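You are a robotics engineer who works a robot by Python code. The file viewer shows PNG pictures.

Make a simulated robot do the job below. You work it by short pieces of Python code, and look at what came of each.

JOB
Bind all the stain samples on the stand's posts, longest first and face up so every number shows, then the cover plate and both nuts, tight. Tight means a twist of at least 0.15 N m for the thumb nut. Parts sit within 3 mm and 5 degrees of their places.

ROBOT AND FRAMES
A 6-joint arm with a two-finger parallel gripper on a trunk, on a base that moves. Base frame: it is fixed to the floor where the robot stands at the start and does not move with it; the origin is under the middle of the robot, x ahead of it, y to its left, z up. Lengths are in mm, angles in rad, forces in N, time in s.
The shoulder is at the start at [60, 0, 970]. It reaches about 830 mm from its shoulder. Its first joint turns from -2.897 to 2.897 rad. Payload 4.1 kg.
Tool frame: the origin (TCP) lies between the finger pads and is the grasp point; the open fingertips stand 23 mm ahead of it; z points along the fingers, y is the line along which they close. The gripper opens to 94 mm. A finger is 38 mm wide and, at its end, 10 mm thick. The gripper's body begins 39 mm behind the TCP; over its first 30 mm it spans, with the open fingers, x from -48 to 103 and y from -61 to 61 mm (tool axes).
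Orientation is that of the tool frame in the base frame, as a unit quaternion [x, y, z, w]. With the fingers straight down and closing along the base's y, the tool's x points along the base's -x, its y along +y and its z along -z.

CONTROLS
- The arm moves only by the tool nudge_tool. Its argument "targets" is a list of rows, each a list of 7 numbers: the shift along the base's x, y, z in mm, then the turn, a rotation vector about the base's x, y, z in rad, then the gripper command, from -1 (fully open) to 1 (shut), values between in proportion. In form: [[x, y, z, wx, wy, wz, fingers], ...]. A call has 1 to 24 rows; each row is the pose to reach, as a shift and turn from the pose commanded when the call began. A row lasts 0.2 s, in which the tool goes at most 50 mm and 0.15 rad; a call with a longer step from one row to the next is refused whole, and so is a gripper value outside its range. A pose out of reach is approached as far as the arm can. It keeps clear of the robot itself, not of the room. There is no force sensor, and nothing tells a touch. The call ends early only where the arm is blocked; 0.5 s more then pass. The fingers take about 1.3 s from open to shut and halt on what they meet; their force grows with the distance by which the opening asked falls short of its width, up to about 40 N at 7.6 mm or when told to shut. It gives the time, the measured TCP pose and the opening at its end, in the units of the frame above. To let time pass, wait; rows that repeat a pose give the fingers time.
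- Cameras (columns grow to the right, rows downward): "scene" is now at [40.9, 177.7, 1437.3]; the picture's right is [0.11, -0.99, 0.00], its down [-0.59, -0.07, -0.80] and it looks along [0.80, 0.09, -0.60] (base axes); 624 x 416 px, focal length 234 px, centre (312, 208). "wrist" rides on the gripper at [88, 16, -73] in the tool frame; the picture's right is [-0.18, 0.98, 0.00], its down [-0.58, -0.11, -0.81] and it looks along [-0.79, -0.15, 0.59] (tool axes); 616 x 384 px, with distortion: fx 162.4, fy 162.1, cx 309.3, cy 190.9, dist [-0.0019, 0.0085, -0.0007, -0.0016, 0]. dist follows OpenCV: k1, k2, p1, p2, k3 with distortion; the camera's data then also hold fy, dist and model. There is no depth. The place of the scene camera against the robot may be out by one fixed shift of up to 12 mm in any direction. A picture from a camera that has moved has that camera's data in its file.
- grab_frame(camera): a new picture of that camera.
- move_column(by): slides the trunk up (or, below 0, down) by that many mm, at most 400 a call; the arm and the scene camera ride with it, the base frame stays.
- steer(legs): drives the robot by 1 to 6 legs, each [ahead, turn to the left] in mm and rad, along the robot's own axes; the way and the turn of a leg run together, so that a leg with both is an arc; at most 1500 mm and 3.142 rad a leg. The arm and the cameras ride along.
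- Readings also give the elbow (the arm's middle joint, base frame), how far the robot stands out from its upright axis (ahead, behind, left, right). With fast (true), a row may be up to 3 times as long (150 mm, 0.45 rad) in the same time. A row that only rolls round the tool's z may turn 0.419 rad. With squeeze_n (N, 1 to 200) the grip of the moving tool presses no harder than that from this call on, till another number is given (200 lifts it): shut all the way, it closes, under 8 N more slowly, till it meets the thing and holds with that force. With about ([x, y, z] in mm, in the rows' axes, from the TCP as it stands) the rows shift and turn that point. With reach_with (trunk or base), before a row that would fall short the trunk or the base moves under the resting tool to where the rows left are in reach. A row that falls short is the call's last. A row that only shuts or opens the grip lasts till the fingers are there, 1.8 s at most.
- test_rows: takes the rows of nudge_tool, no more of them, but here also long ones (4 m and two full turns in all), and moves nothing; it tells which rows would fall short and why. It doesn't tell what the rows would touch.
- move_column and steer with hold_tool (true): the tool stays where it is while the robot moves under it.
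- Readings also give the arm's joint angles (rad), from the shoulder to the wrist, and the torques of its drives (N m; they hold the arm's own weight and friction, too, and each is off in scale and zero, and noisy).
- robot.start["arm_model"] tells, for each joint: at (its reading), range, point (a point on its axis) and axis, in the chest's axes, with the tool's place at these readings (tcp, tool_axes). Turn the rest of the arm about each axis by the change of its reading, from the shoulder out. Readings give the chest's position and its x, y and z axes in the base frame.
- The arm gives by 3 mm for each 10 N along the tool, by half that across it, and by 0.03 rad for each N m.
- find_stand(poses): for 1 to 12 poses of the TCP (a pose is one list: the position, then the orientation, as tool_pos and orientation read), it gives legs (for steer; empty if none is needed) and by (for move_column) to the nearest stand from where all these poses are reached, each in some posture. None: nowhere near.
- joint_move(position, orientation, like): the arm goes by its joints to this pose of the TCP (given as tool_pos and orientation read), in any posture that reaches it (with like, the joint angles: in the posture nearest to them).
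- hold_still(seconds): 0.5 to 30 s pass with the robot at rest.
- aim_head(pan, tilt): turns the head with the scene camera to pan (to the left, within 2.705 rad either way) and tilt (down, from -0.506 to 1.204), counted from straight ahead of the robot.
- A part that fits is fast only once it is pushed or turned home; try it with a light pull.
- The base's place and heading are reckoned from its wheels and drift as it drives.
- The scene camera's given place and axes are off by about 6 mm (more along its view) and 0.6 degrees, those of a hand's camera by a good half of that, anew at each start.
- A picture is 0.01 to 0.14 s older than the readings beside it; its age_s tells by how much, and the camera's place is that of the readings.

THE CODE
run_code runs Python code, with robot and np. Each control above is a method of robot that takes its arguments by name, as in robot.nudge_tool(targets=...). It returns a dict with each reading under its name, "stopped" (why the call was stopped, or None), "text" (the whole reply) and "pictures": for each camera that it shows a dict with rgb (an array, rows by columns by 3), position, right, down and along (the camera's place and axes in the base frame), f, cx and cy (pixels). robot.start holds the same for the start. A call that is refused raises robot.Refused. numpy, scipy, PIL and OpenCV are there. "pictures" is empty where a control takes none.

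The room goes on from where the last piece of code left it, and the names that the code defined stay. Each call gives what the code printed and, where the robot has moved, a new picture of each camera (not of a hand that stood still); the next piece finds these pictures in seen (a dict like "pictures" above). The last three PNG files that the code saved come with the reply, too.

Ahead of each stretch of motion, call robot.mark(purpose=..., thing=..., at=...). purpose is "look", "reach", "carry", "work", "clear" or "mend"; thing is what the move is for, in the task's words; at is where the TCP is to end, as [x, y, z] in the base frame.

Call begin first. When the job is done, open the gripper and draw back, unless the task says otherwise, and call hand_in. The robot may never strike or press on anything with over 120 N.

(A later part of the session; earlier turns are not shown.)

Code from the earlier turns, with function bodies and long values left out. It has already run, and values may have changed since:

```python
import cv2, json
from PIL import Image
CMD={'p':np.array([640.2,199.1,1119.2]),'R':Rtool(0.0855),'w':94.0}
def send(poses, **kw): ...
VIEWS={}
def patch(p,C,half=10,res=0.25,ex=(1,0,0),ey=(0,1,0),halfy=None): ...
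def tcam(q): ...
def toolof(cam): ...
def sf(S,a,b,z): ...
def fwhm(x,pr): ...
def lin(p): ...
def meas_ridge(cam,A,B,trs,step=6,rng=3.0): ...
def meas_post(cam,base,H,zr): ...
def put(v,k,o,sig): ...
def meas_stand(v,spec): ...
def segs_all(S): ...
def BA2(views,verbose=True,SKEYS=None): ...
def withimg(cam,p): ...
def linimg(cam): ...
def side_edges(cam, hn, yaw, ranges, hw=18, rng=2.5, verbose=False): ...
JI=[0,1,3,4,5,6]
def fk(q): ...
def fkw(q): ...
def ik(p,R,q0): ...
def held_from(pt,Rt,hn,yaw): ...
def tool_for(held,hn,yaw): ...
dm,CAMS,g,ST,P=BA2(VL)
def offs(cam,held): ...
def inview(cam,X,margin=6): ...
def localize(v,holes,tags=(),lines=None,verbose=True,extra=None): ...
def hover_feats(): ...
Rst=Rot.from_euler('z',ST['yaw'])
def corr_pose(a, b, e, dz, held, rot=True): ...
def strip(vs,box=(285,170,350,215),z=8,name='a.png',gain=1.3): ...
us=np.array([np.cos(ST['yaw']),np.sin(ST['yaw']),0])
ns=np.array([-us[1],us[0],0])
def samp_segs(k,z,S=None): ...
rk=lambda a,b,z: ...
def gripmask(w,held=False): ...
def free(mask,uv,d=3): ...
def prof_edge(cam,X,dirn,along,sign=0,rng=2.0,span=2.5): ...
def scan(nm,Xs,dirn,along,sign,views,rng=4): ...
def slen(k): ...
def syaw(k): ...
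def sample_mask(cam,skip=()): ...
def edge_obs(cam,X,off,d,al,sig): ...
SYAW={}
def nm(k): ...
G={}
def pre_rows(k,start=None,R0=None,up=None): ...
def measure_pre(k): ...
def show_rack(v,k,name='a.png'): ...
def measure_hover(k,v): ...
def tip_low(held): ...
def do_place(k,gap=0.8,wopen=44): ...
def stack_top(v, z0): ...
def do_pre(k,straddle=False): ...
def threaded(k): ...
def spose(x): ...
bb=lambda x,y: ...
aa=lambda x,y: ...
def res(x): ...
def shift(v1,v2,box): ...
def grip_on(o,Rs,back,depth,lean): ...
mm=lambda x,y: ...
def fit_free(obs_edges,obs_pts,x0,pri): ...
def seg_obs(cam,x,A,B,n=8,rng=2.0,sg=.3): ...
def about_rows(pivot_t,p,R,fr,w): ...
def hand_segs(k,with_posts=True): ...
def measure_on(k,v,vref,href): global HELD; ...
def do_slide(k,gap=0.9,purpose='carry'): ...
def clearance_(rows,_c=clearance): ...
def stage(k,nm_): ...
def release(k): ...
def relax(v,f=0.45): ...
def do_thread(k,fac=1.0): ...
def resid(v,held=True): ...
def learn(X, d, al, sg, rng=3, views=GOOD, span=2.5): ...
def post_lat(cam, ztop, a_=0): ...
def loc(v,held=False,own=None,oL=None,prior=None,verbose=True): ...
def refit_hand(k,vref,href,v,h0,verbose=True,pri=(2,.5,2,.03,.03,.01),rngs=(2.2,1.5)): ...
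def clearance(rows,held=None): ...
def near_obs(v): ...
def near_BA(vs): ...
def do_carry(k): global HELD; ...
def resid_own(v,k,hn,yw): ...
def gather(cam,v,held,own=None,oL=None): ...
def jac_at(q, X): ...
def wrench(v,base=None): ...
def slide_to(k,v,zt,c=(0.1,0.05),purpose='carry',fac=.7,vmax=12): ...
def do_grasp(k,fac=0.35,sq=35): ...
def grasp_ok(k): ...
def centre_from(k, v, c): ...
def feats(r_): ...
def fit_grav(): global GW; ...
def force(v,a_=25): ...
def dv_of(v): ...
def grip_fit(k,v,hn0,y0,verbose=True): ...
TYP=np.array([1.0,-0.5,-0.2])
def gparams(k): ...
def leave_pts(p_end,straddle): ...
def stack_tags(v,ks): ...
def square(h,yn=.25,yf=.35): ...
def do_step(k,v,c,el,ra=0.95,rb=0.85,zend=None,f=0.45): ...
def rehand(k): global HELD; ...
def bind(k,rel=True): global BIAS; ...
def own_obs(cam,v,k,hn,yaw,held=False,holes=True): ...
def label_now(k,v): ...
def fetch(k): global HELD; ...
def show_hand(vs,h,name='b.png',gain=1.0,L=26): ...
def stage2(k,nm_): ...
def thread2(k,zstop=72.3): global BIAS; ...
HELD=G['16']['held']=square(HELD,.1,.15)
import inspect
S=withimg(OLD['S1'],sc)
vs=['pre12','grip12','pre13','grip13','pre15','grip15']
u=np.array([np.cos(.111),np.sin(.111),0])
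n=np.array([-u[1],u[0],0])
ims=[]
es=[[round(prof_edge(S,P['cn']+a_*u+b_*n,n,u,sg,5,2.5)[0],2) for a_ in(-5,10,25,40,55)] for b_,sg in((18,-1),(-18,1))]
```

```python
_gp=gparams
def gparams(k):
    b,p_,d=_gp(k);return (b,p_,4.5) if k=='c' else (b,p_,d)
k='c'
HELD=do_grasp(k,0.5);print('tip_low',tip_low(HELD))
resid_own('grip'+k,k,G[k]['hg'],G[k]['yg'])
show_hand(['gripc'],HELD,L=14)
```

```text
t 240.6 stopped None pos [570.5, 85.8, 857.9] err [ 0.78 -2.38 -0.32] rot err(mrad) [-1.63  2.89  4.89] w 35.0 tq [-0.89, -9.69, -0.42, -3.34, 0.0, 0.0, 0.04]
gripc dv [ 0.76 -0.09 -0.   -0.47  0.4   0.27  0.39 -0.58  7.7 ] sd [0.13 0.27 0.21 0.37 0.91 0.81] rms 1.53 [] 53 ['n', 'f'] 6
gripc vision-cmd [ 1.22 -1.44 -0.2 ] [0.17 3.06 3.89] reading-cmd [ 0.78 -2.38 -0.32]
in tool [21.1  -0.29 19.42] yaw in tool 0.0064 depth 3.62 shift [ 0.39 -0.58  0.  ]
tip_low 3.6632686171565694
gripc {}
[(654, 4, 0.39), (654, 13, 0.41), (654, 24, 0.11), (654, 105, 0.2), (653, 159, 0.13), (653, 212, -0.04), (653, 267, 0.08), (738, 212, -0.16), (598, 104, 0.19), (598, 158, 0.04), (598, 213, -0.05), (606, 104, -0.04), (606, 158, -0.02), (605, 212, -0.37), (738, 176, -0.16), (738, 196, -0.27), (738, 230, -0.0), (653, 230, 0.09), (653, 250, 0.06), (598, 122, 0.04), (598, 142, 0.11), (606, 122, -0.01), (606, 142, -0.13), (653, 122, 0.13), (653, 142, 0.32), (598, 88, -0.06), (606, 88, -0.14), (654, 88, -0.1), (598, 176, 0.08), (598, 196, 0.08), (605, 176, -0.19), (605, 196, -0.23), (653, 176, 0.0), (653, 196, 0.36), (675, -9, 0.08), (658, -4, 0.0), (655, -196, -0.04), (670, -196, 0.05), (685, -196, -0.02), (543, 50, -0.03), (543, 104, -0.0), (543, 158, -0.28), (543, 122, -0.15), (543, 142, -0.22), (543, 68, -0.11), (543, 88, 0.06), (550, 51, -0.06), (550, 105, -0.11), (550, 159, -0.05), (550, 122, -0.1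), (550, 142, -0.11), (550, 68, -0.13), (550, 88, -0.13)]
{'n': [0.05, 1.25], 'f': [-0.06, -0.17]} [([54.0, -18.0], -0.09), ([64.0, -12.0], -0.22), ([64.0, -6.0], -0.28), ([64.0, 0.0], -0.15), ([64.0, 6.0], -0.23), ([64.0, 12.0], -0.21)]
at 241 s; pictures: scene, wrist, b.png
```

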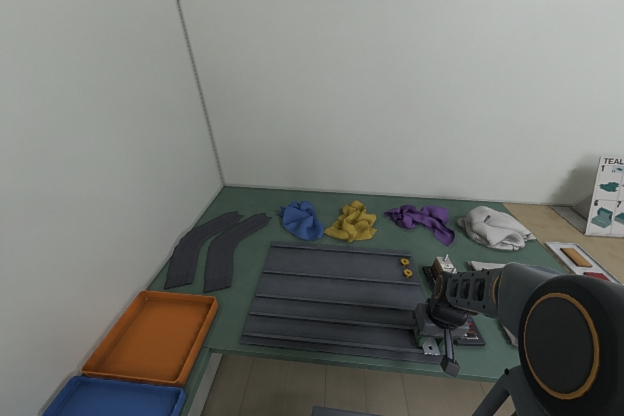

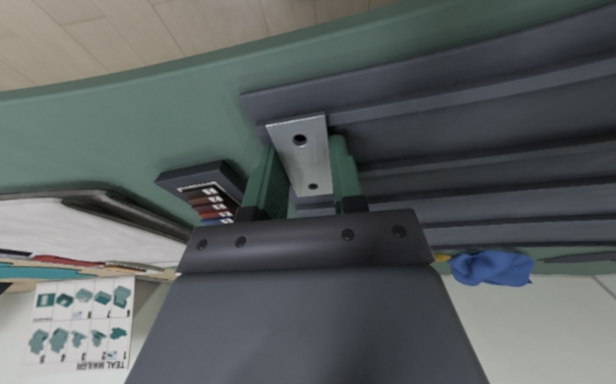

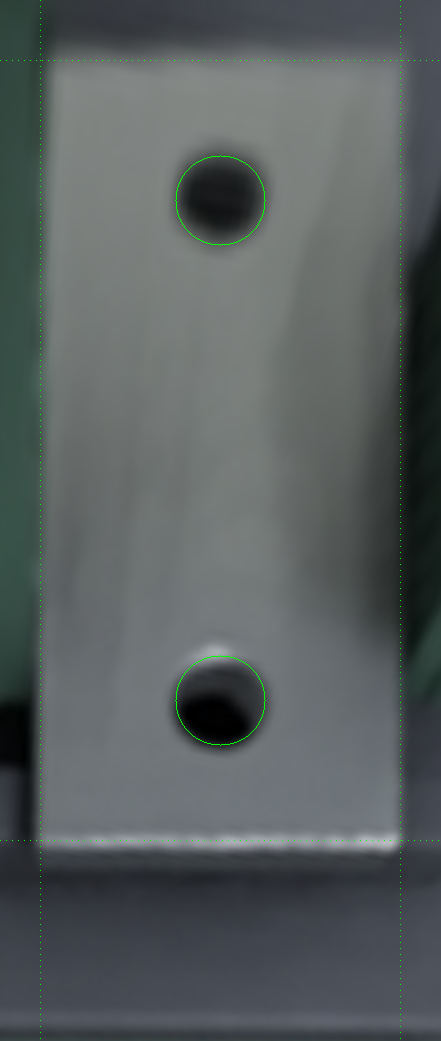

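```python
G[k]['held']=HELD=square(HELD,.25,.3)
do_carry(k)
show_hand(['gripc','hovc'],HELD,L=14)
```

```text
clearance [118.2, 79.4, 41.2, 17.6, 15.8, 13.4, 6.8, 3.8]
t 243.1 stopped None pos [763.0, 13.0, 949.9] err [ 2.71  0.76 -0.31] rot err(mrad) [ 2.63 -2.84 -0.73] w 35.0 tq [-1.31, -20.42, -0.05, -4.86, -0.06, -0.05, 0.1]
hovc dv [ 0.64 -0.56 -0.42 -0.16  0.25 -2.06] sd [0.22 0.26 0.17 0.92 0.96 0.86] rms 0.57 ['nutf', 'nutn'] 41
hovc vision-cmd [ 2.14  0.75 -0.21] [ 1.49 -2.36 -2.31] reading-cmd [ 2.71  0.76 -0.31]
near hole [ 0.93  1.12 94.51] far hole [ 0.92  1.15 94.69] rot mrad [ 0.85 -3.58  0.69]
slip [0. 0.]
at 243 s; pictures: scene, wrist, b.png
```

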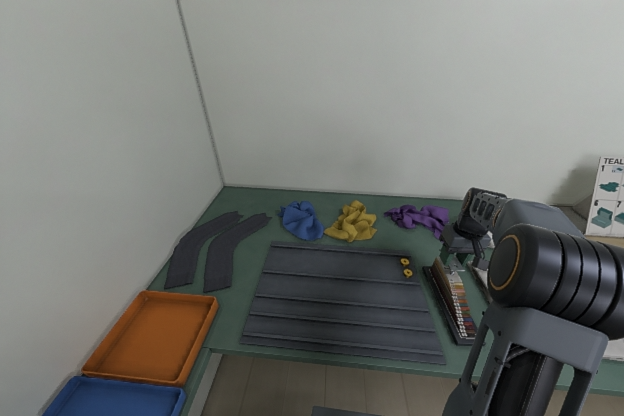

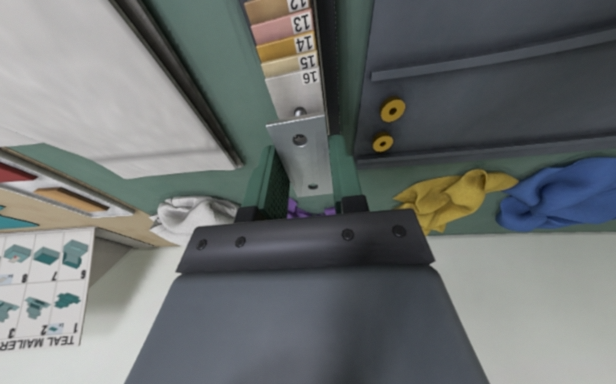

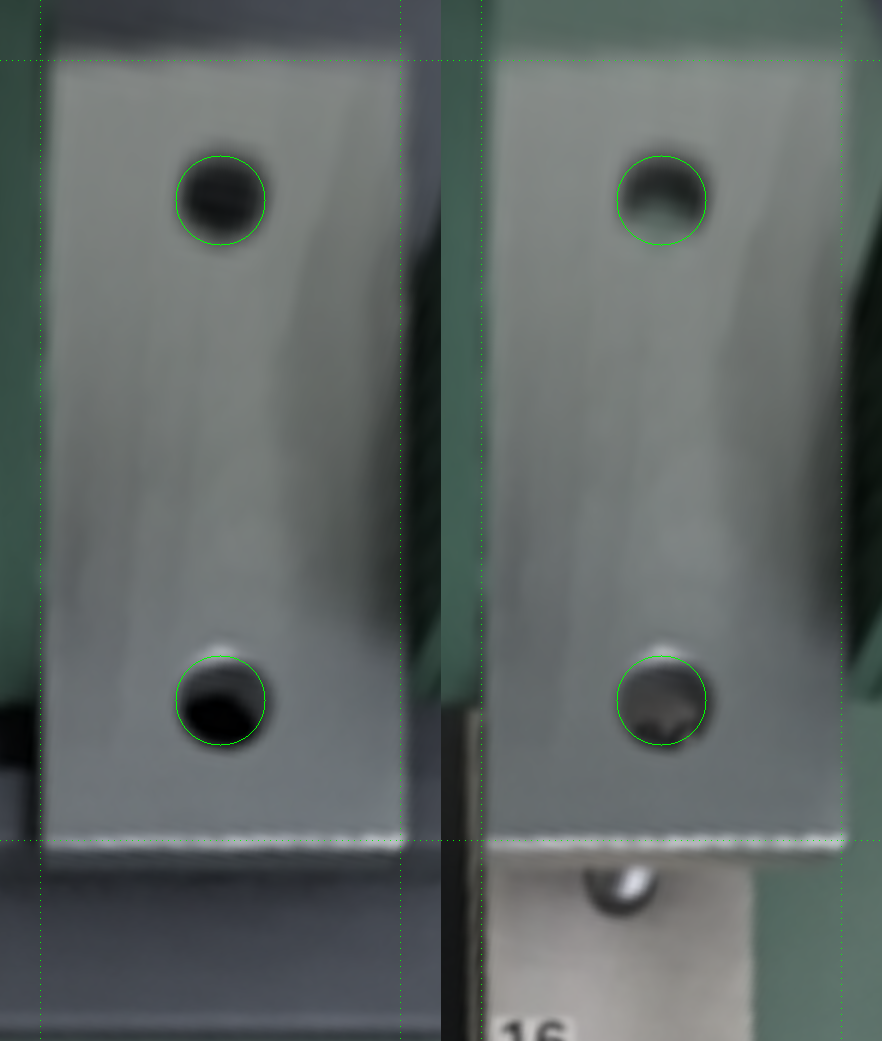

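```python
tc=tcam(dm)
def lat_edges(v,h,aa):
    c=withimg(tc,VIEWS[v]);ex=h[1].apply([1,0,0]);ey=h[1].apply([0,1,0]);out=[]
    for b_ in(18,-18):
        row=[]
        for a_ in aa:
            X=h[0]+a_*ex+b_*ey;e=prof_edge(c,X,ey,ex,0,1.5,2)
            row.append(round(float((X+e[0]*ey)[1]),2) if e else np.nan)
        out.append(row)
    out=np.array(out);print(v,out[0],out[1],'mid',out.mean(0),'w',out[0]-out[1])
for v,h in(('gripc',HELD),('hovc',HELD),('grip16',G['16']['held']),('hov16',G['16']['held']),('hov15',G['15']['held']),('hov14',G['14']['held'])):
    lat_edges(v,h,(-11,-5,5,20,40,55,61))
ims=[VIEWS[v]['f32'][105:225,245:375] for v in('hov16','hovc')]
Image.fromarray(np.clip(np.hstack(ims)*1.5,0,255).astype(np.uint8)).resize((260*6,120*6),Image.BICUBIC).save('a.png')
```

```text
gripc [17.81 17.78 17.8  17.5  17.47 17.28 17.12] [-18.22 -18.16 -18.03 -17.84 -18.08 -17.95 -18.08] mid [-0.21 -0.19 -0.12 -0.17 -0.3  -0.33 -0.48] w [36.03 35.94 35.83 35.34 35.55 35.23 35.2 ]
hovc [19.52 17.53 17.7  17.47 17.45 17.28 17.16] [-18.35 -18.01 -17.93 -17.85 -18.43 -18.05 -18.18] mid [ 0.58 -0.24 -0.12 -0.19 -0.49 -0.38 -0.51] w [37.87 35.54 35.63 35.32 35.88 35.33 35.34]
grip16 [17.78 17.75 17.13 16.55 17.33 17.1  17.24] [-17.95 -17.78 -17.99 -16.   -17.87 -17.96 -17.75] mid [-0.08 -0.02 -0.43  0.28 -0.27 -0.43 -0.26] w [35.73 35.53 35.12 32.55 35.2  35.06 34.99]
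hov16 [17.81 17.71 17.41 16.23 17.28 17.31 17.26] [-17.9  -17.73 -16.65 -15.98 -17.75 -18.09 -18.4 ] mid [-0.04 -0.01  0.38  0.12 -0.23 -0.39 -0.57] w [35.71 35.44 34.06 32.21 35.03 35.4  35.66]
hov15 [17.76 17.61 17.72 17.8  17.34 17.25 17.13] [-17.62 -16.87 -17.63 -17.53 -17.62 -17.84 -17.69] mid [ 0.07  0.37  0.04  0.13 -0.14 -0.29 -0.28] w [35.38 34.48 35.35 35.33 34.96 35.09 34.82]
hov14 [17.79 17.96 17.89 16.34 17.12 17.23 17.26] [-16.68 -16.35 -16.67 -17.75 -17.35 -17.56 -17.68] mid [ 0.55  0.8   0.61 -0.71 -0.12 -0.16 -0.21] w [34.47 34.31 34.56 34.09 34.47 34.79 34.94]
at 243 s; pictures: a.png
```

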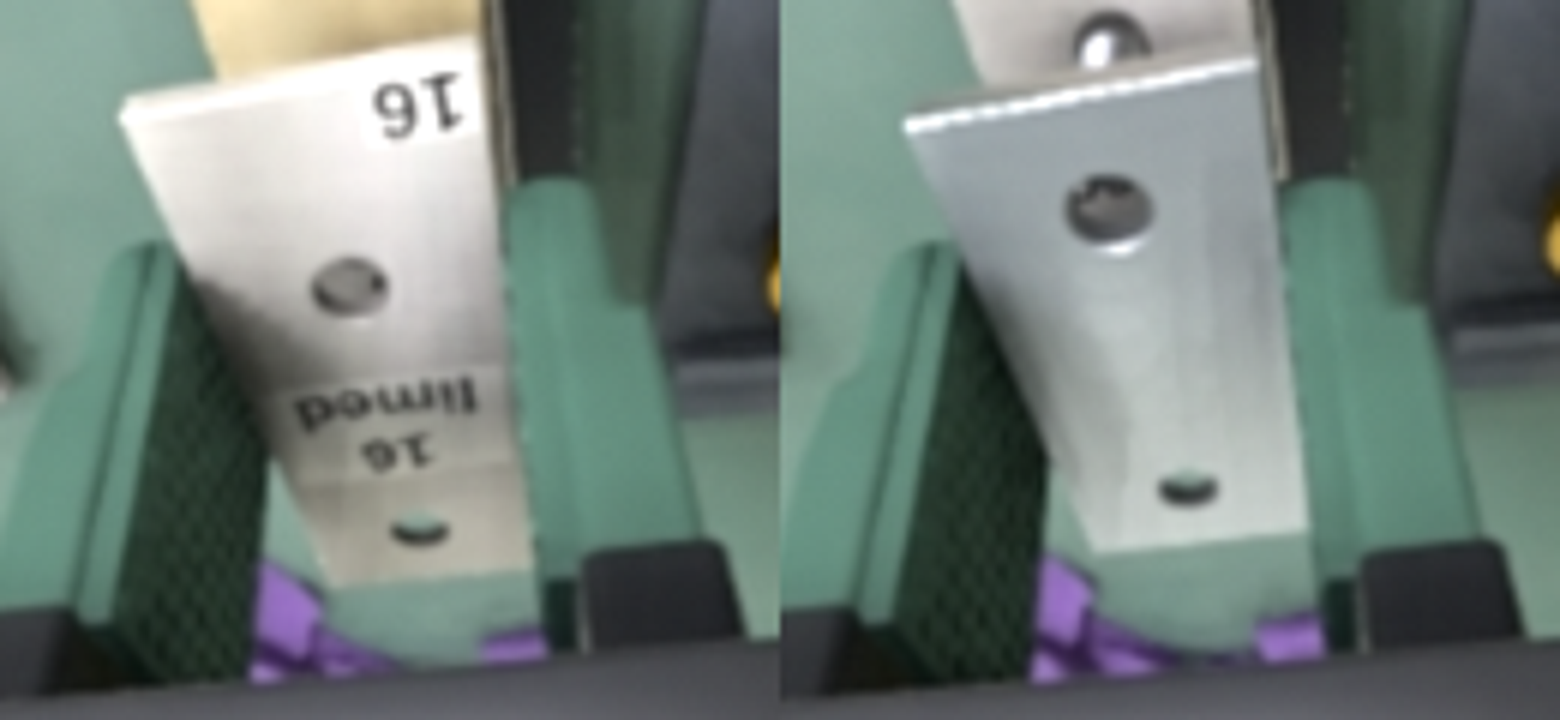

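```python
thread2('c')
show_hand(['hovc','thrc'],HELD,L=14)
```

```text
t 244.7 stopped None pos [762.1, 10.1, 927.6] err [ 2.44 -1.55 -0.3 ] rot err(mrad) [ 2.63 -2.84 -0.31] w 35.0 tq [-0.73, -18.72, -0.09, -3.59, -0.27, 0.38, 0.05]
thrc dv [ 0.13  0.38  0.01 -0.42  0.53 -0.97] sd [0.21 0.25 0.16 0.96 1.03 0.85] rms 0.58 ['nutf', 'nutn'] 39
thrc vision-cmd [ 2.28 -0.51 -0.22] [ 2.27 -4.09 -1.25] reading-cmd [ 2.44 -1.55 -0.3 ]
near hole [ 0.16 -0.63 72.16] far hole [ 0.16 -0.56 72.43] rot mrad [ 1.31 -5.42  1.34]
load [2.4 0.4 1.2]
at 245 s; pictures: scene, wrist, b.png
```

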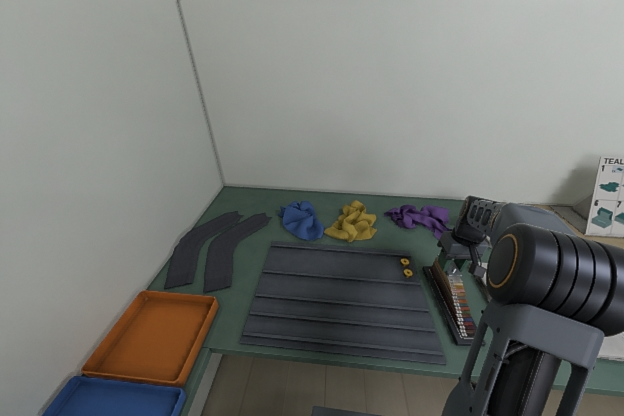

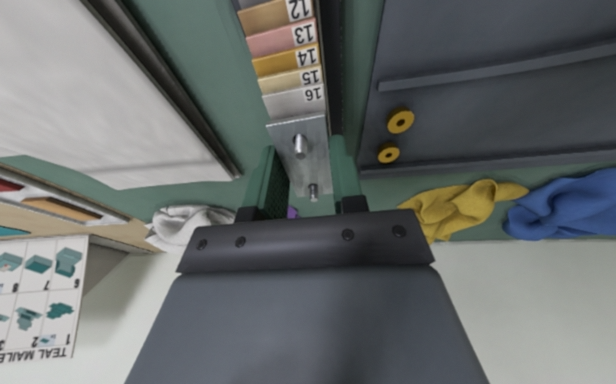

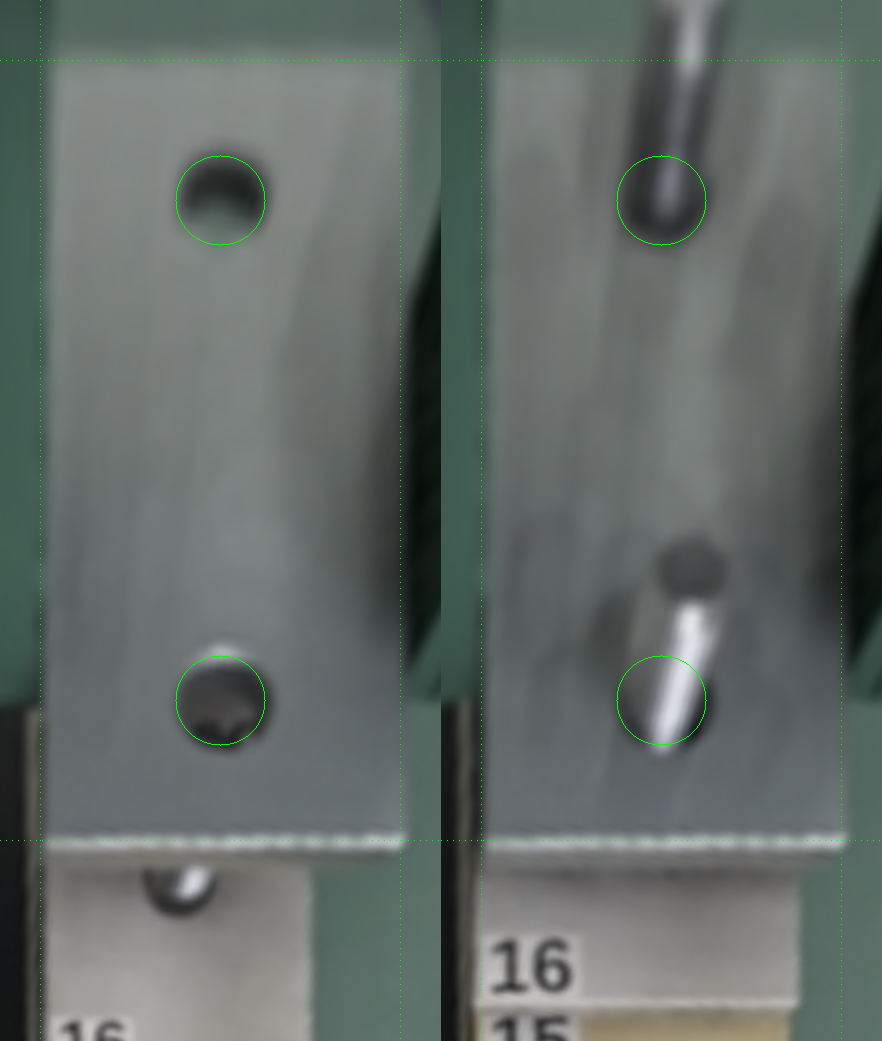

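```python
for kk in ['12','13','14','15','16','c']:
    for s in['hov','thr','stp','low']:
        v=s+kk
        if v in VIEWS:
            h=G[kk].get('h2',G[kk]['held']);pt,Rt=toolof(CAMS[v]);m=Rst.inv().apply(pt+Rt.apply(h[0]+h[1].apply([25,0,0]))-sf(ST,25,0,0))
            base=(feats(VIEWS[v]['r'])*GW).sum(1)
            print(v,m,'err',Rst.inv().apply(pt-VIEWS[v]['cmd']),VIEWS[v]['r']['joint torques'],wrench(v,base)[1], 'hx %.1f'%h[0][0])
print(JI,TYP)
```

```text
hov12 [-0.01  1.16 95.02] err [ 1.08  0.1  -0.14] [-1.49, -17.31, 0.06, -4.44, -0.03, -0.04, 0.06] (25, [-0.2, 0.1, 0.4], 3.3) hx -19.0
thr12 [ 0.04  0.27 72.39] err [ 1.3  -0.09  0.42] [-1.29, -17.7, -0.14, -4.43, -0.03, -0.02, 0.03] (25, [-0.0, 0.0, 0.0], 1.9) hx -19.0
stp12 [-0.43 -0.2  65.92] err [ 0.94 -0.86  0.06] [-1.34, -17.53, -0.17, -4.56, -0.05, 0.01, 0.03] (25, [0.1, 0.0, -0.2], 4.9) hx -19.0
low12 [-0.85 -0.25 51.31] err [ 0.34 -1.04 -0.56] [-1.72, -17.29, 0.07, -4.65, -0.06, 0.03, 0.03] (25, [-0.1, -0.2, 0.1], 15.4) hx -19.0
hov13 [ 0.81 -0.4  94.03] err [ 2.07 -1.38 -0.55] [-0.64, -16.65, 0.0, -4.66, 0.02, -0.06, -0.01] (25, [-0.2, 0.3, 0.5], 7.8) hx -19.0
thr13 [-0.49 -0.68 71.43] err [ 1.46 -1.48 -0.63] [-1.19, -17.86, -0.09, -4.23, -0.04, -0.07, 0.05] (25, [-0.2, 0.3, 0.4], 0.9) hx -19.0
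stp13 [-0.61 -0.69 70.61] err [ 0.93 -1.46  3.82] [-1.85, -10.69, -0.41, -2.69, -0.01, -0.08, 0.06] (25, [-3.4, 0.4, 10.9], 44.0) hx -19.0
low13 [-0.04  0.29 54.54] err [ 1.5  -0.81  0.62] [-0.94, -17.82, -0.09, -4.27, -0.01, -0.04, 0.0] (25, [-0.1, 0.2, 0.3], 1.9) hx -19.0
hov14 [-0.54  0.82 94.47] err [ 0.76  0.16 -0.15] [-1.73, -18.22, -0.08, -4.47, -0.06, -0.04, 0.11] (25, [-0.2, 0.1, 0.2], 10.2) hx -5.4
thr14 [ 0.25 -0.69 71.79] err [ 1.47 -0.95 -0.67] [-1.49, -17.71, -0.08, -4.57, 0.04, 0.01, 0.04] (25, [-0.2, -0.3, 0.4], 6.4) hx -5.4
stp14 [-0.45  0.72 67.53] err [ 1.16 -0.16  0.42] [-2.88, -17.55, -0.19, -4.35, 0.43, 0.09, 0.05] (25, [-1.1, -2.6, 0.7], 14.6) hx -5.4
low14 [ 0.06  0.31 57.86] err [ 1.5   0.07 -0.07] [-0.63, -17.72, -0.41, -4.54, -0.01, 0.05, 0.01] (25, [0.4, 0.3, 0.2], 8.4) hx -5.4
hov15 [ 0.78 -1.33 93.72] err [ 2.07 -2.2  -1.1 ] [-1.18, -18.34, -0.05, -4.82, 0.0, -0.04, 0.02] (25, [-0.1, 0.1, -0.1], 3.3) hx 4.7
thr15 [-0.43  0.72 72.4 ] err [ 1.55 -0.82 -0.55] [-1.07, -18.97, -0.25, -4.15, 0.0, -0.02, -0.02] (25, [0.1, -0.0, 0.5], 1.7) hx 4.7
stp15 [-1.09  0.65 67.15] err [ 0.53 -0.06  0.14] [-1.27, -18.59, -0.11, -4.07, 0.01, 0.07, 0.06] (25, [0.3, -0.2, 0.7], 1.5) hx 4.7
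low15 [-0.36  0.21 61.26] err [ 0.91 -0.21  0.28] [-0.87, -19.03, -0.18, -4.82, -0.05, -0.06, 0.06] (25, [0.0, 0.6, -0.6], 2.6) hx 4.7
hov16 [ 0.3  -0.11 94.5 ] err [ 1.72 -0.69 -0.28] [-1.58, -19.14, -0.06, -4.88, -0.13, -0.04, 0.1] (25, [0.0, 0.3, -0.7], 10.3) hx 10.8
thr16 [-0.34  0.61 72.14] err [ 1.36 -0.34 -0.44] [-1.37, -18.62, -0.01, -4.72, 0.16, 0.1, -0.03] (25, [0.1, -0.9, -0.4], 7.6) hx 10.8
stp16 [-0.67  0.41 66.43] err [ 0.88 -0.27 -0.5 ] [-0.9, -18.92, -0.24, -4.36, -0.11, -0.05, 0.04] (25, [0.1, 0.7, 0.5], 0.9) hx 10.8
hovc [ 0.92  1.14 94.6 ] err [ 2.24  0.35 -0.21] [-1.31, -20.42, -0.05, -4.86, -0.06, -0.05, 0.1] (25, [0.0, 0.2, -1.1], 5.0) hx 21.1
thrc [ 0.16 -0.59 72.3 ] err [ 2.16 -0.91 -0.22] [-0.73, -18.72, -0.09, -3.59, -0.27, 0.38, 0.05] (25, [2.4, 0.4, 1.2], 3.9) hx 21.1
[0, 1, 3, 4, 5, 6] [ 1.  -0.5 -0.2]
at 245 s; pictures: none, as the robot has not moved
```

```python
def nearhole(v,h,a_=0,gain=1.6):
    cam=CAMS[v];pt,Rt=toolof(cam);C=pt+Rt.apply(h[0]+h[1].apply([a_,0,0]))
    im,A,B=patch(cam,C,half=16,halfy=9,res=.04,ex=-us,ey=-ns);im=np.clip(im*gain,0,255).astype(np.uint8).copy()
    cv2.circle(im,(225,400),int(4.5/.04),(0,255,0),1)
    for z,r_ in((C[2]-ST['z'],4),(87,3.2)):
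        pts=[]
        for t in np.linspace(0,2*np.pi,40):
            X=sf(ST,a_+r_*np.cos(t),r_*np.sin(t),z);o=cam['position'];X=o+(X-o)*(C[2]-o[2])/(X[2]-o[2])
            pts.append((225-(X-C)@ns/.04,400-(X-C)@us/.04))
        for q in pts: cv2.circle(im,(int(q[0]),int(q[1])),1,(255,0,0),-1)
    return im
print(VIEWS['thrc']['r']['joint angles'])
Image.fromarray(np.hstack([nearhole('thr16',G['16']['held'],gain=1.2),nearhole('stp16',G['16']['held'],gain=1.2),nearhole('thrc',HELD),nearhole('hovc',HELD)])).save('a.png')
Jf,Jm=jac_at(VIEWS['thrc']['r']['joint angles'],sf(ST,25,0,70));print(-Jf@Rst.as_matrix())
base=(feats(VIEWS['thrc']['r'])*GW).sum(1);print(np.array(VIEWS['thrc']['r']['joint torques'])[JI]-base)
```

```text
[0.351, 0.463, 0.0, 1.606, 0.003, 1.07, -0.449]
[[ 0.21  0.44  0.  ]
 [ 0.06 -0.03  0.49]
 [ 0.3  -0.14  0.32]
 [-0.08 -0.15 -0.  ]
 [ 0.18 -0.09  0.  ]
 [-0.    0.01  0.  ]]
[ 0.34  1.22  0.83 -0.3   0.41  0.02]
at 245 s; pictures: a.png
```

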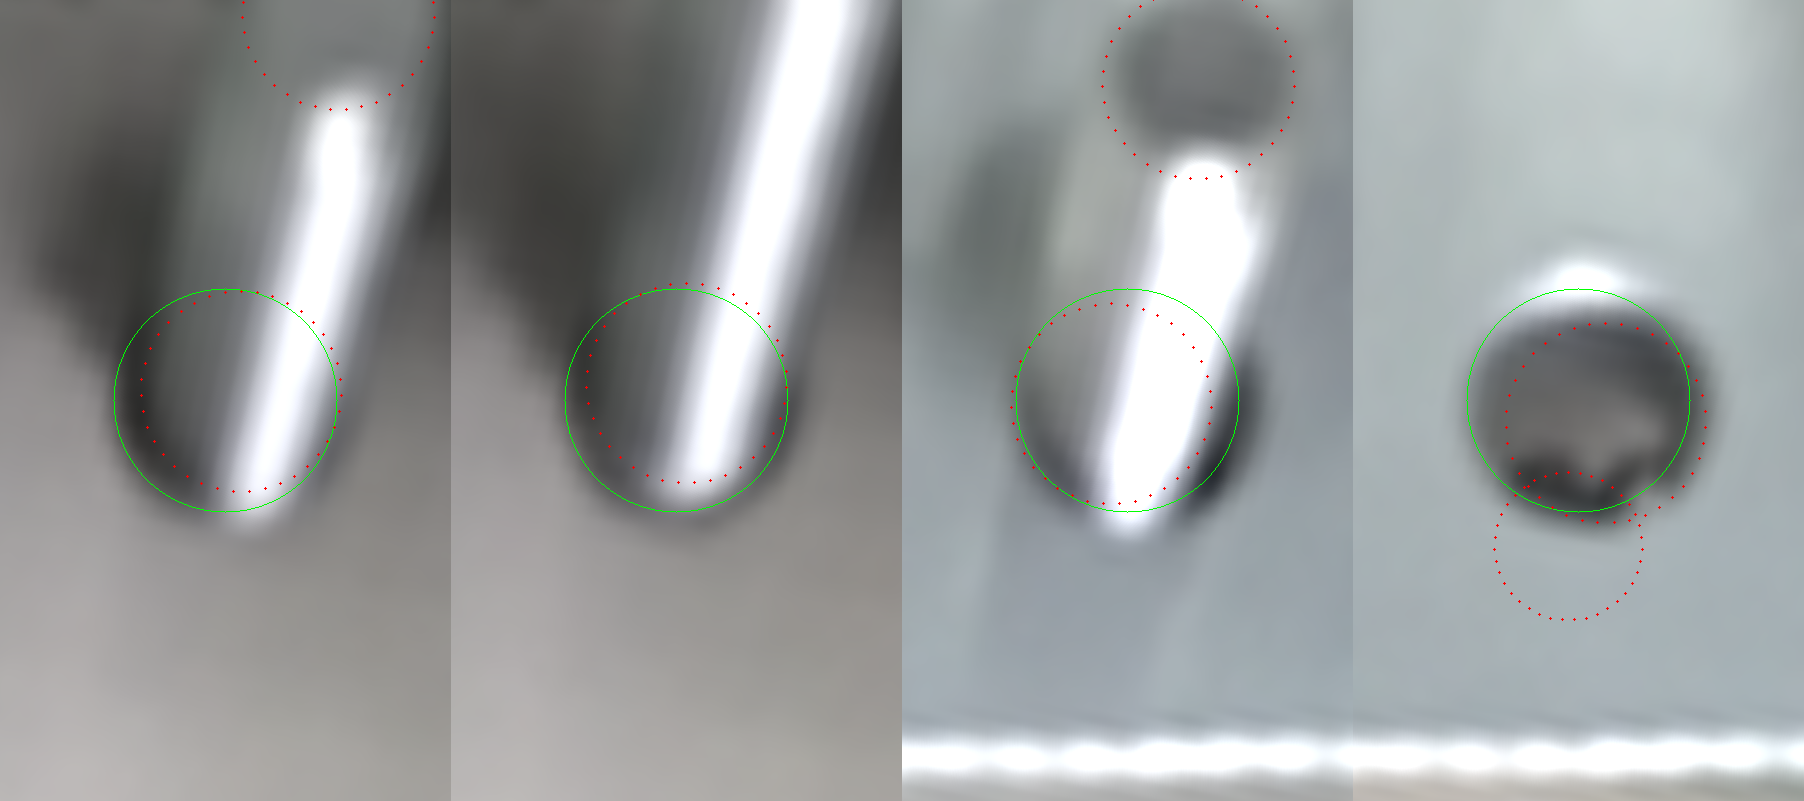

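```python
do_step('c','thrc',np.array([0.35,0.25]),np.array([0.22,0.05]),zend=67.6)
stage2('c','stp')
show_hand(['thrc','stpc'],HELD,L=14)
```

```text
t 246.8 stopped None pos [762.4, 11.8, 925.8] err [ 2.49 -0.8   2.59] rot err(mrad) [-1.17 -5.2  -2.3 ] w 35.0 tq [-1.21, -14.44, -0.03, -1.91, -0.15, 0.86, 0.11]
stpc dv [-0.19 -1.05 -0.47 -0.87  0.83 -1.22] sd [0.22 0.3  0.17 1.14 1.15 0.91] rms 0.60 ['nutf', 'nutn'] 39
stpc vision-cmd [ 1.68 -0.67  2.33] [-0.3  -7.83 -1.26] reading-cmd [ 2.49 -0.8   2.59]
near hole [ 0.01  0.16 69.94] far hole [ 0.01  0.22 70.38] rot mrad [-1.9  -8.63  1.33]
load [ 3.8 -1.2  6.4]
at 247 s; pictures: scene, wrist, b.png
```

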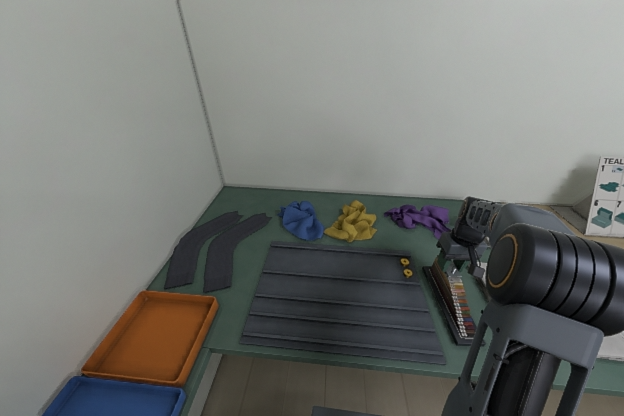

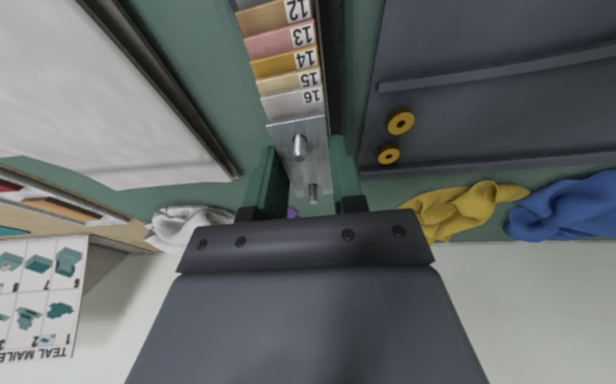

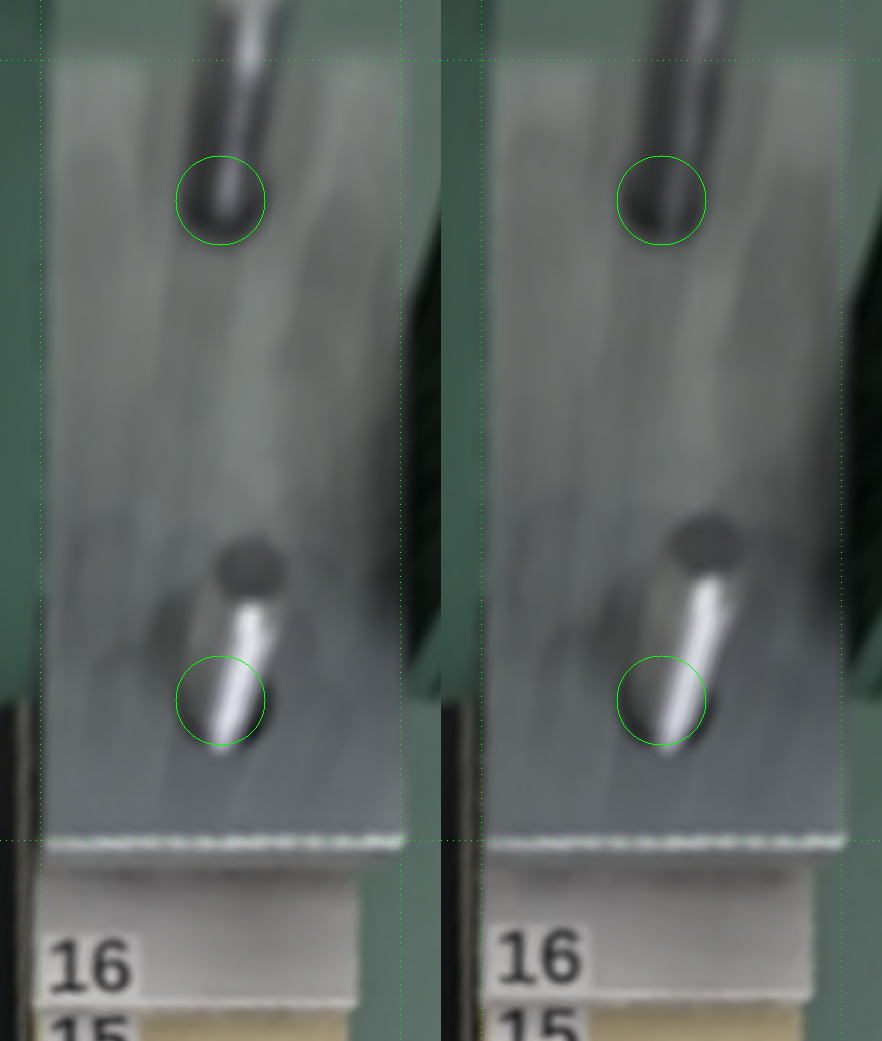

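```python
base=(feats(VIEWS['stpc']['r'])*GW).sum(1);print(wrench('stpc',base))
p0=CMD['p'].copy();R=CMD['R'];z0=67.6
robot.mark(purpose='mend',thing='cover plate',at=list(map(float,p0+us*1.0)))
seq=[(0.4,-.1,69.5),(1.0,-.1,69.7)]+[(1.0+.6*np.cos(t),-.1+.8*np.sin(t),69.5-.15*i) for i,t in enumerate(np.arange(6)*2*np.pi/6)]+[(1.0,-.1,67.7)]
send([(p0+us*x_+ns*y_+[0,0,zz-z0],R,0) for x_,y_,zz in seq])
stage2('c','mca')
show_hand(['stpc','mcac'],HELD,L=14)
```

```text
[(0, [4.5, -1.3, 6.1], 41.3), (25, [3.8, -1.2, 6.4], 37.3), (50, [3.0, -0.9, 6.8], 34.3)]
t 248.9 stopped None pos [762.0, 13.2, 924.7] err [1.09 0.51 1.39] rot err(mrad) [ 2.63 -2.84 -2.3 ] w 35.0 tq [-0.27, -16.84, -0.05, -2.65, -0.16, 0.33, -0.01]
mcac dv [ 0.03 -1.02 -0.99 -0.42  0.64 -1.26] sd [0.21 0.25 0.16 0.95 1.06 0.88] rms 0.56 ['nutf', 'nutn'] 39
mcac vision-cmd [0.71 0.11 2.16] [-0.85 -3.83 -2.74] reading-cmd [1.09 0.51 1.39]
near hole [ 0.12  1.03 69.96] far hole [ 0.12  1.02 70.19] rot mrad [-1.71 -4.6  -0.15]
load [2.  0.5 4.8]
at 249 s; pictures: scene, wrist, b.png
```

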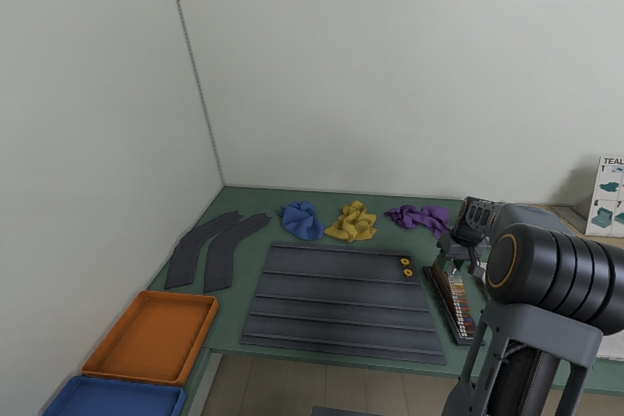

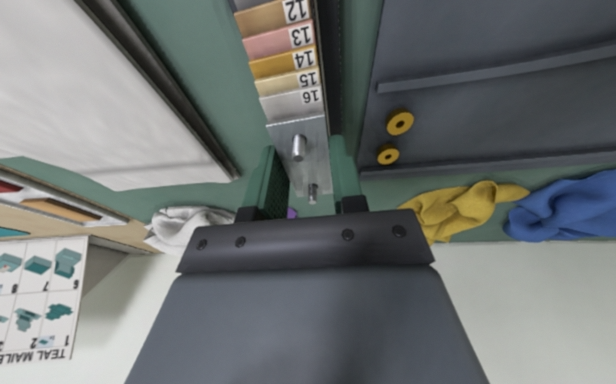

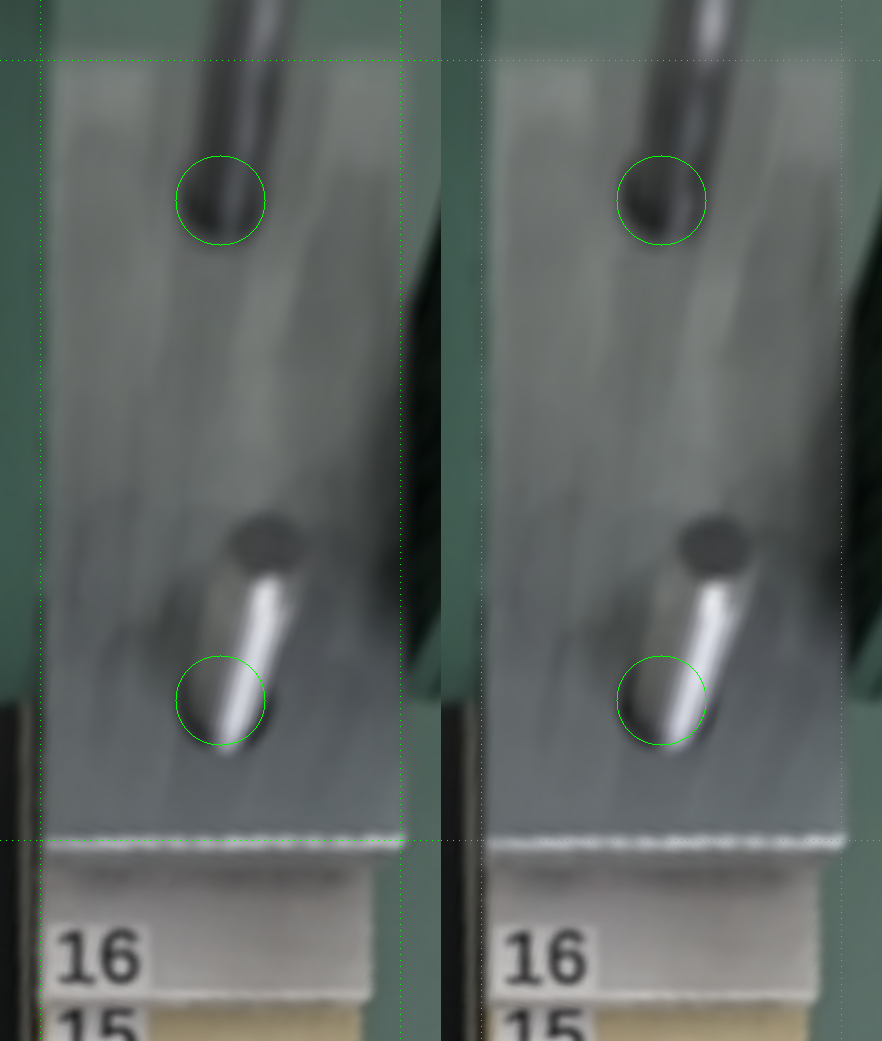

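```python
def along_edges(v,h,L):
    c=withimg(tc,VIEWS[v]);ex=h[1].apply([1,0,0]);ey=h[1].apply([0,1,0]);row=[]
    for a_,sg,sp in((-4.5,-1,.8),(4.5,1,.8),(45.5,-1,.8),(54.5,1,.8),(64,-1,4)):
        X=h[0]+a_*ex-0.3*ey;e=prof_edge(c,X,ex,ey,sg,2.0,sp);row.append(round(a_+e[0],2) if e else np.nan)
    print(v,np.array(row),'near-edge spacing %.2f far-edge spacing %.2f'%(row[2]-row[0],row[3]-row[1]),h[0])
for kk in('13','14','15','16','c'):
    for s in('grip','hov'): along_edges(s+kk,G[kk]['held'],0)
ims=[]
for kk,gn in(('15',1.3),('16',1.2),('c',1.6)):
    h=G[kk]['held'];im,A,B=patch(withimg(tc,VIEWS['grip'+kk]),h[0]+h[1].apply([25,0,0]),half=44,halfy=22,res=.08,ex=-h[1].apply([1,0,0]),ey=-h[1].apply([0,1,0]))
    im=np.clip(im*gn,0,255).astype(np.uint8).copy()
    for a_ in(0,50): cv2.circle(im,(275,int((69-a_)/.08)),56,(0,255,0),1)
    im[int(5/.08),::6]=(0,255,0);ims.append(im)
Image.fromarray(np.hstack(ims)).save('a.png')
```

```text
grip13 [-4.61  4.94 45.45 54.4  63.64] near-edge spacing 50.06 far-edge spacing 49.46 [-18.86   0.11  16.82]
hov13 [-1.69  4.75 47.36 54.45 63.66] near-edge spacing 49.05 far-edge spacing 49.70 [-18.86   0.11  16.82]
grip14 [-4.5   4.84 45.18 54.5  63.78] near-edge spacing 49.68 far-edge spacing 49.66 [-5.26  0.22 16.57]
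hov14 [-5.84  4.7  47.98 54.46 64.28] near-edge spacing 53.82 far-edge spacing 49.76 [-5.26  0.22 16.57]
grip15 [-4.55  4.66 45.32 55.4  63.93] near-edge spacing 49.87 far-edge spacing 50.74 [ 4.76 -0.13 17.67]
hov15 [-4.48  4.36 47.99 55.4  64.18] near-edge spacing 52.47 far-edge spacing 51.04 [ 4.76 -0.13 17.67]
grip16 [-4.88  4.61 45.63 54.62 63.87] near-edge spacing 50.51 far-edge spacing 50.01 [10.8   0.1  18.71]
hov16 [-4.92  4.21 48.03 54.78 64.26] near-edge spacing 52.95 far-edge spacing 50.57 [10.8   0.1  18.71]
gripc [-5.15  4.01 45.44 55.16 64.46] near-edge spacing 50.59 far-edge spacing 51.15 [21.1   0.25 19.42]
hovc [-5.15  3.98 46.8  55.02 64.47] near-edge spacing 51.95 far-edge spacing 51.04 [21.1   0.25 19.42]
at 249 s; pictures: a.png
```

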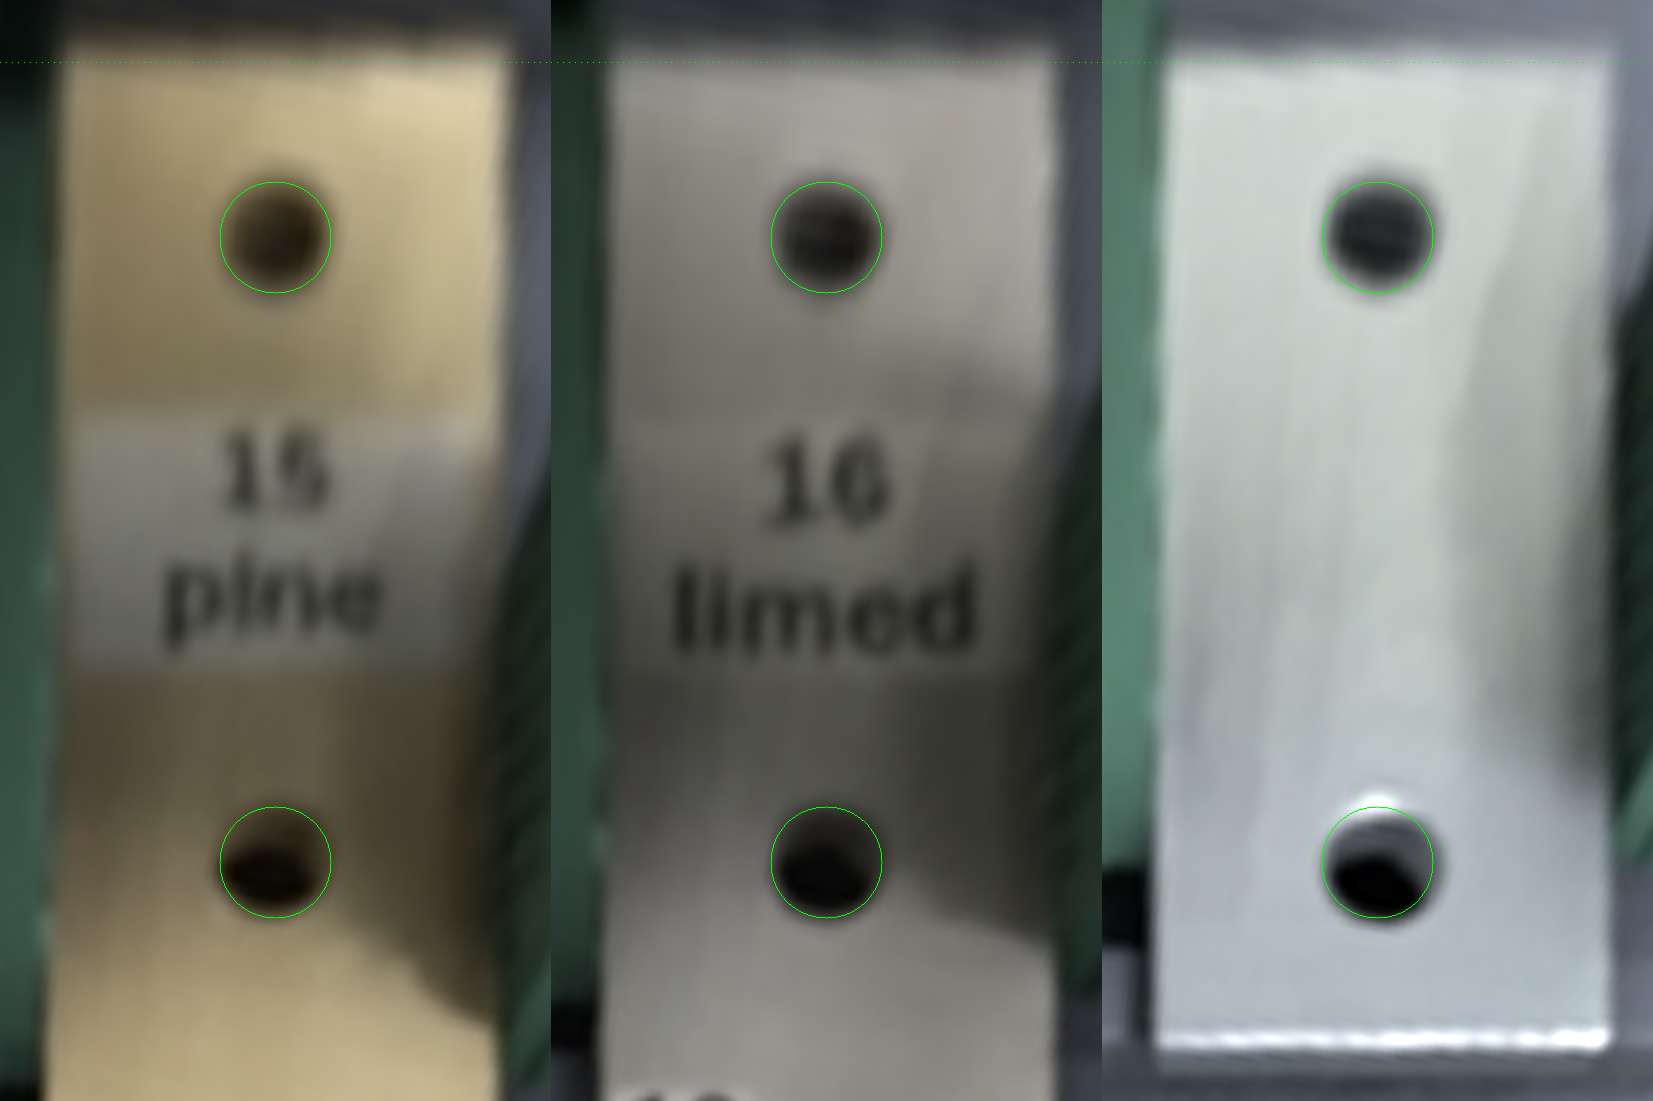

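```python
p0=CMD['p'].copy();R=CMD['R']
seq=[(0.5,-.8,1.5),(1.1,-.8,1.5),(1.5,-.8,1.2),(1.5,-1.5,.9),(1.5,-.3,.6),(1.5,-.8,0)]
robot.mark(purpose='mend',thing='cover plate',at=list(map(float,p0+us*1.5-ns*.8)))
send([(p0+us*x_+ns*y_+[0,0,zz],R,0) for x_,y_,zz in seq])
stage2('c','mcb')
show_hand(['mcac','mcbc'],HELD,L=14)
```

```text
t 250.4 stopped None pos [762.9, 11.9, 921.9] err [ 0.37 -0.27 -1.41] rot err(mrad) [ 2.44 -0.85 -0.31] w 35.0 tq [-1.95, -19.82, 0.0, -5.0, 0.06, -0.19, 0.04]
mcbc dv [ 0.73  0.19 -0.4  -0.18 -0.01 -0.63] sd [0.19 0.23 0.16 0.89 0.92 0.81] rms 0.53 ['nutf', 'nutn'] 38
mcbc vision-cmd [ 0.8   0.27 -0.24] [ 2.62  1.59 -1.73] reading-cmd [ 0.37 -0.27 -1.41]
near hole [ 1.65  0.44 67.66] far hole [ 1.65  0.48 67.65] rot mrad [2.69 0.11 0.86]
load [-1.2 -0.3 -0.4]
at 250 s; pictures: scene, wrist, b.png
```

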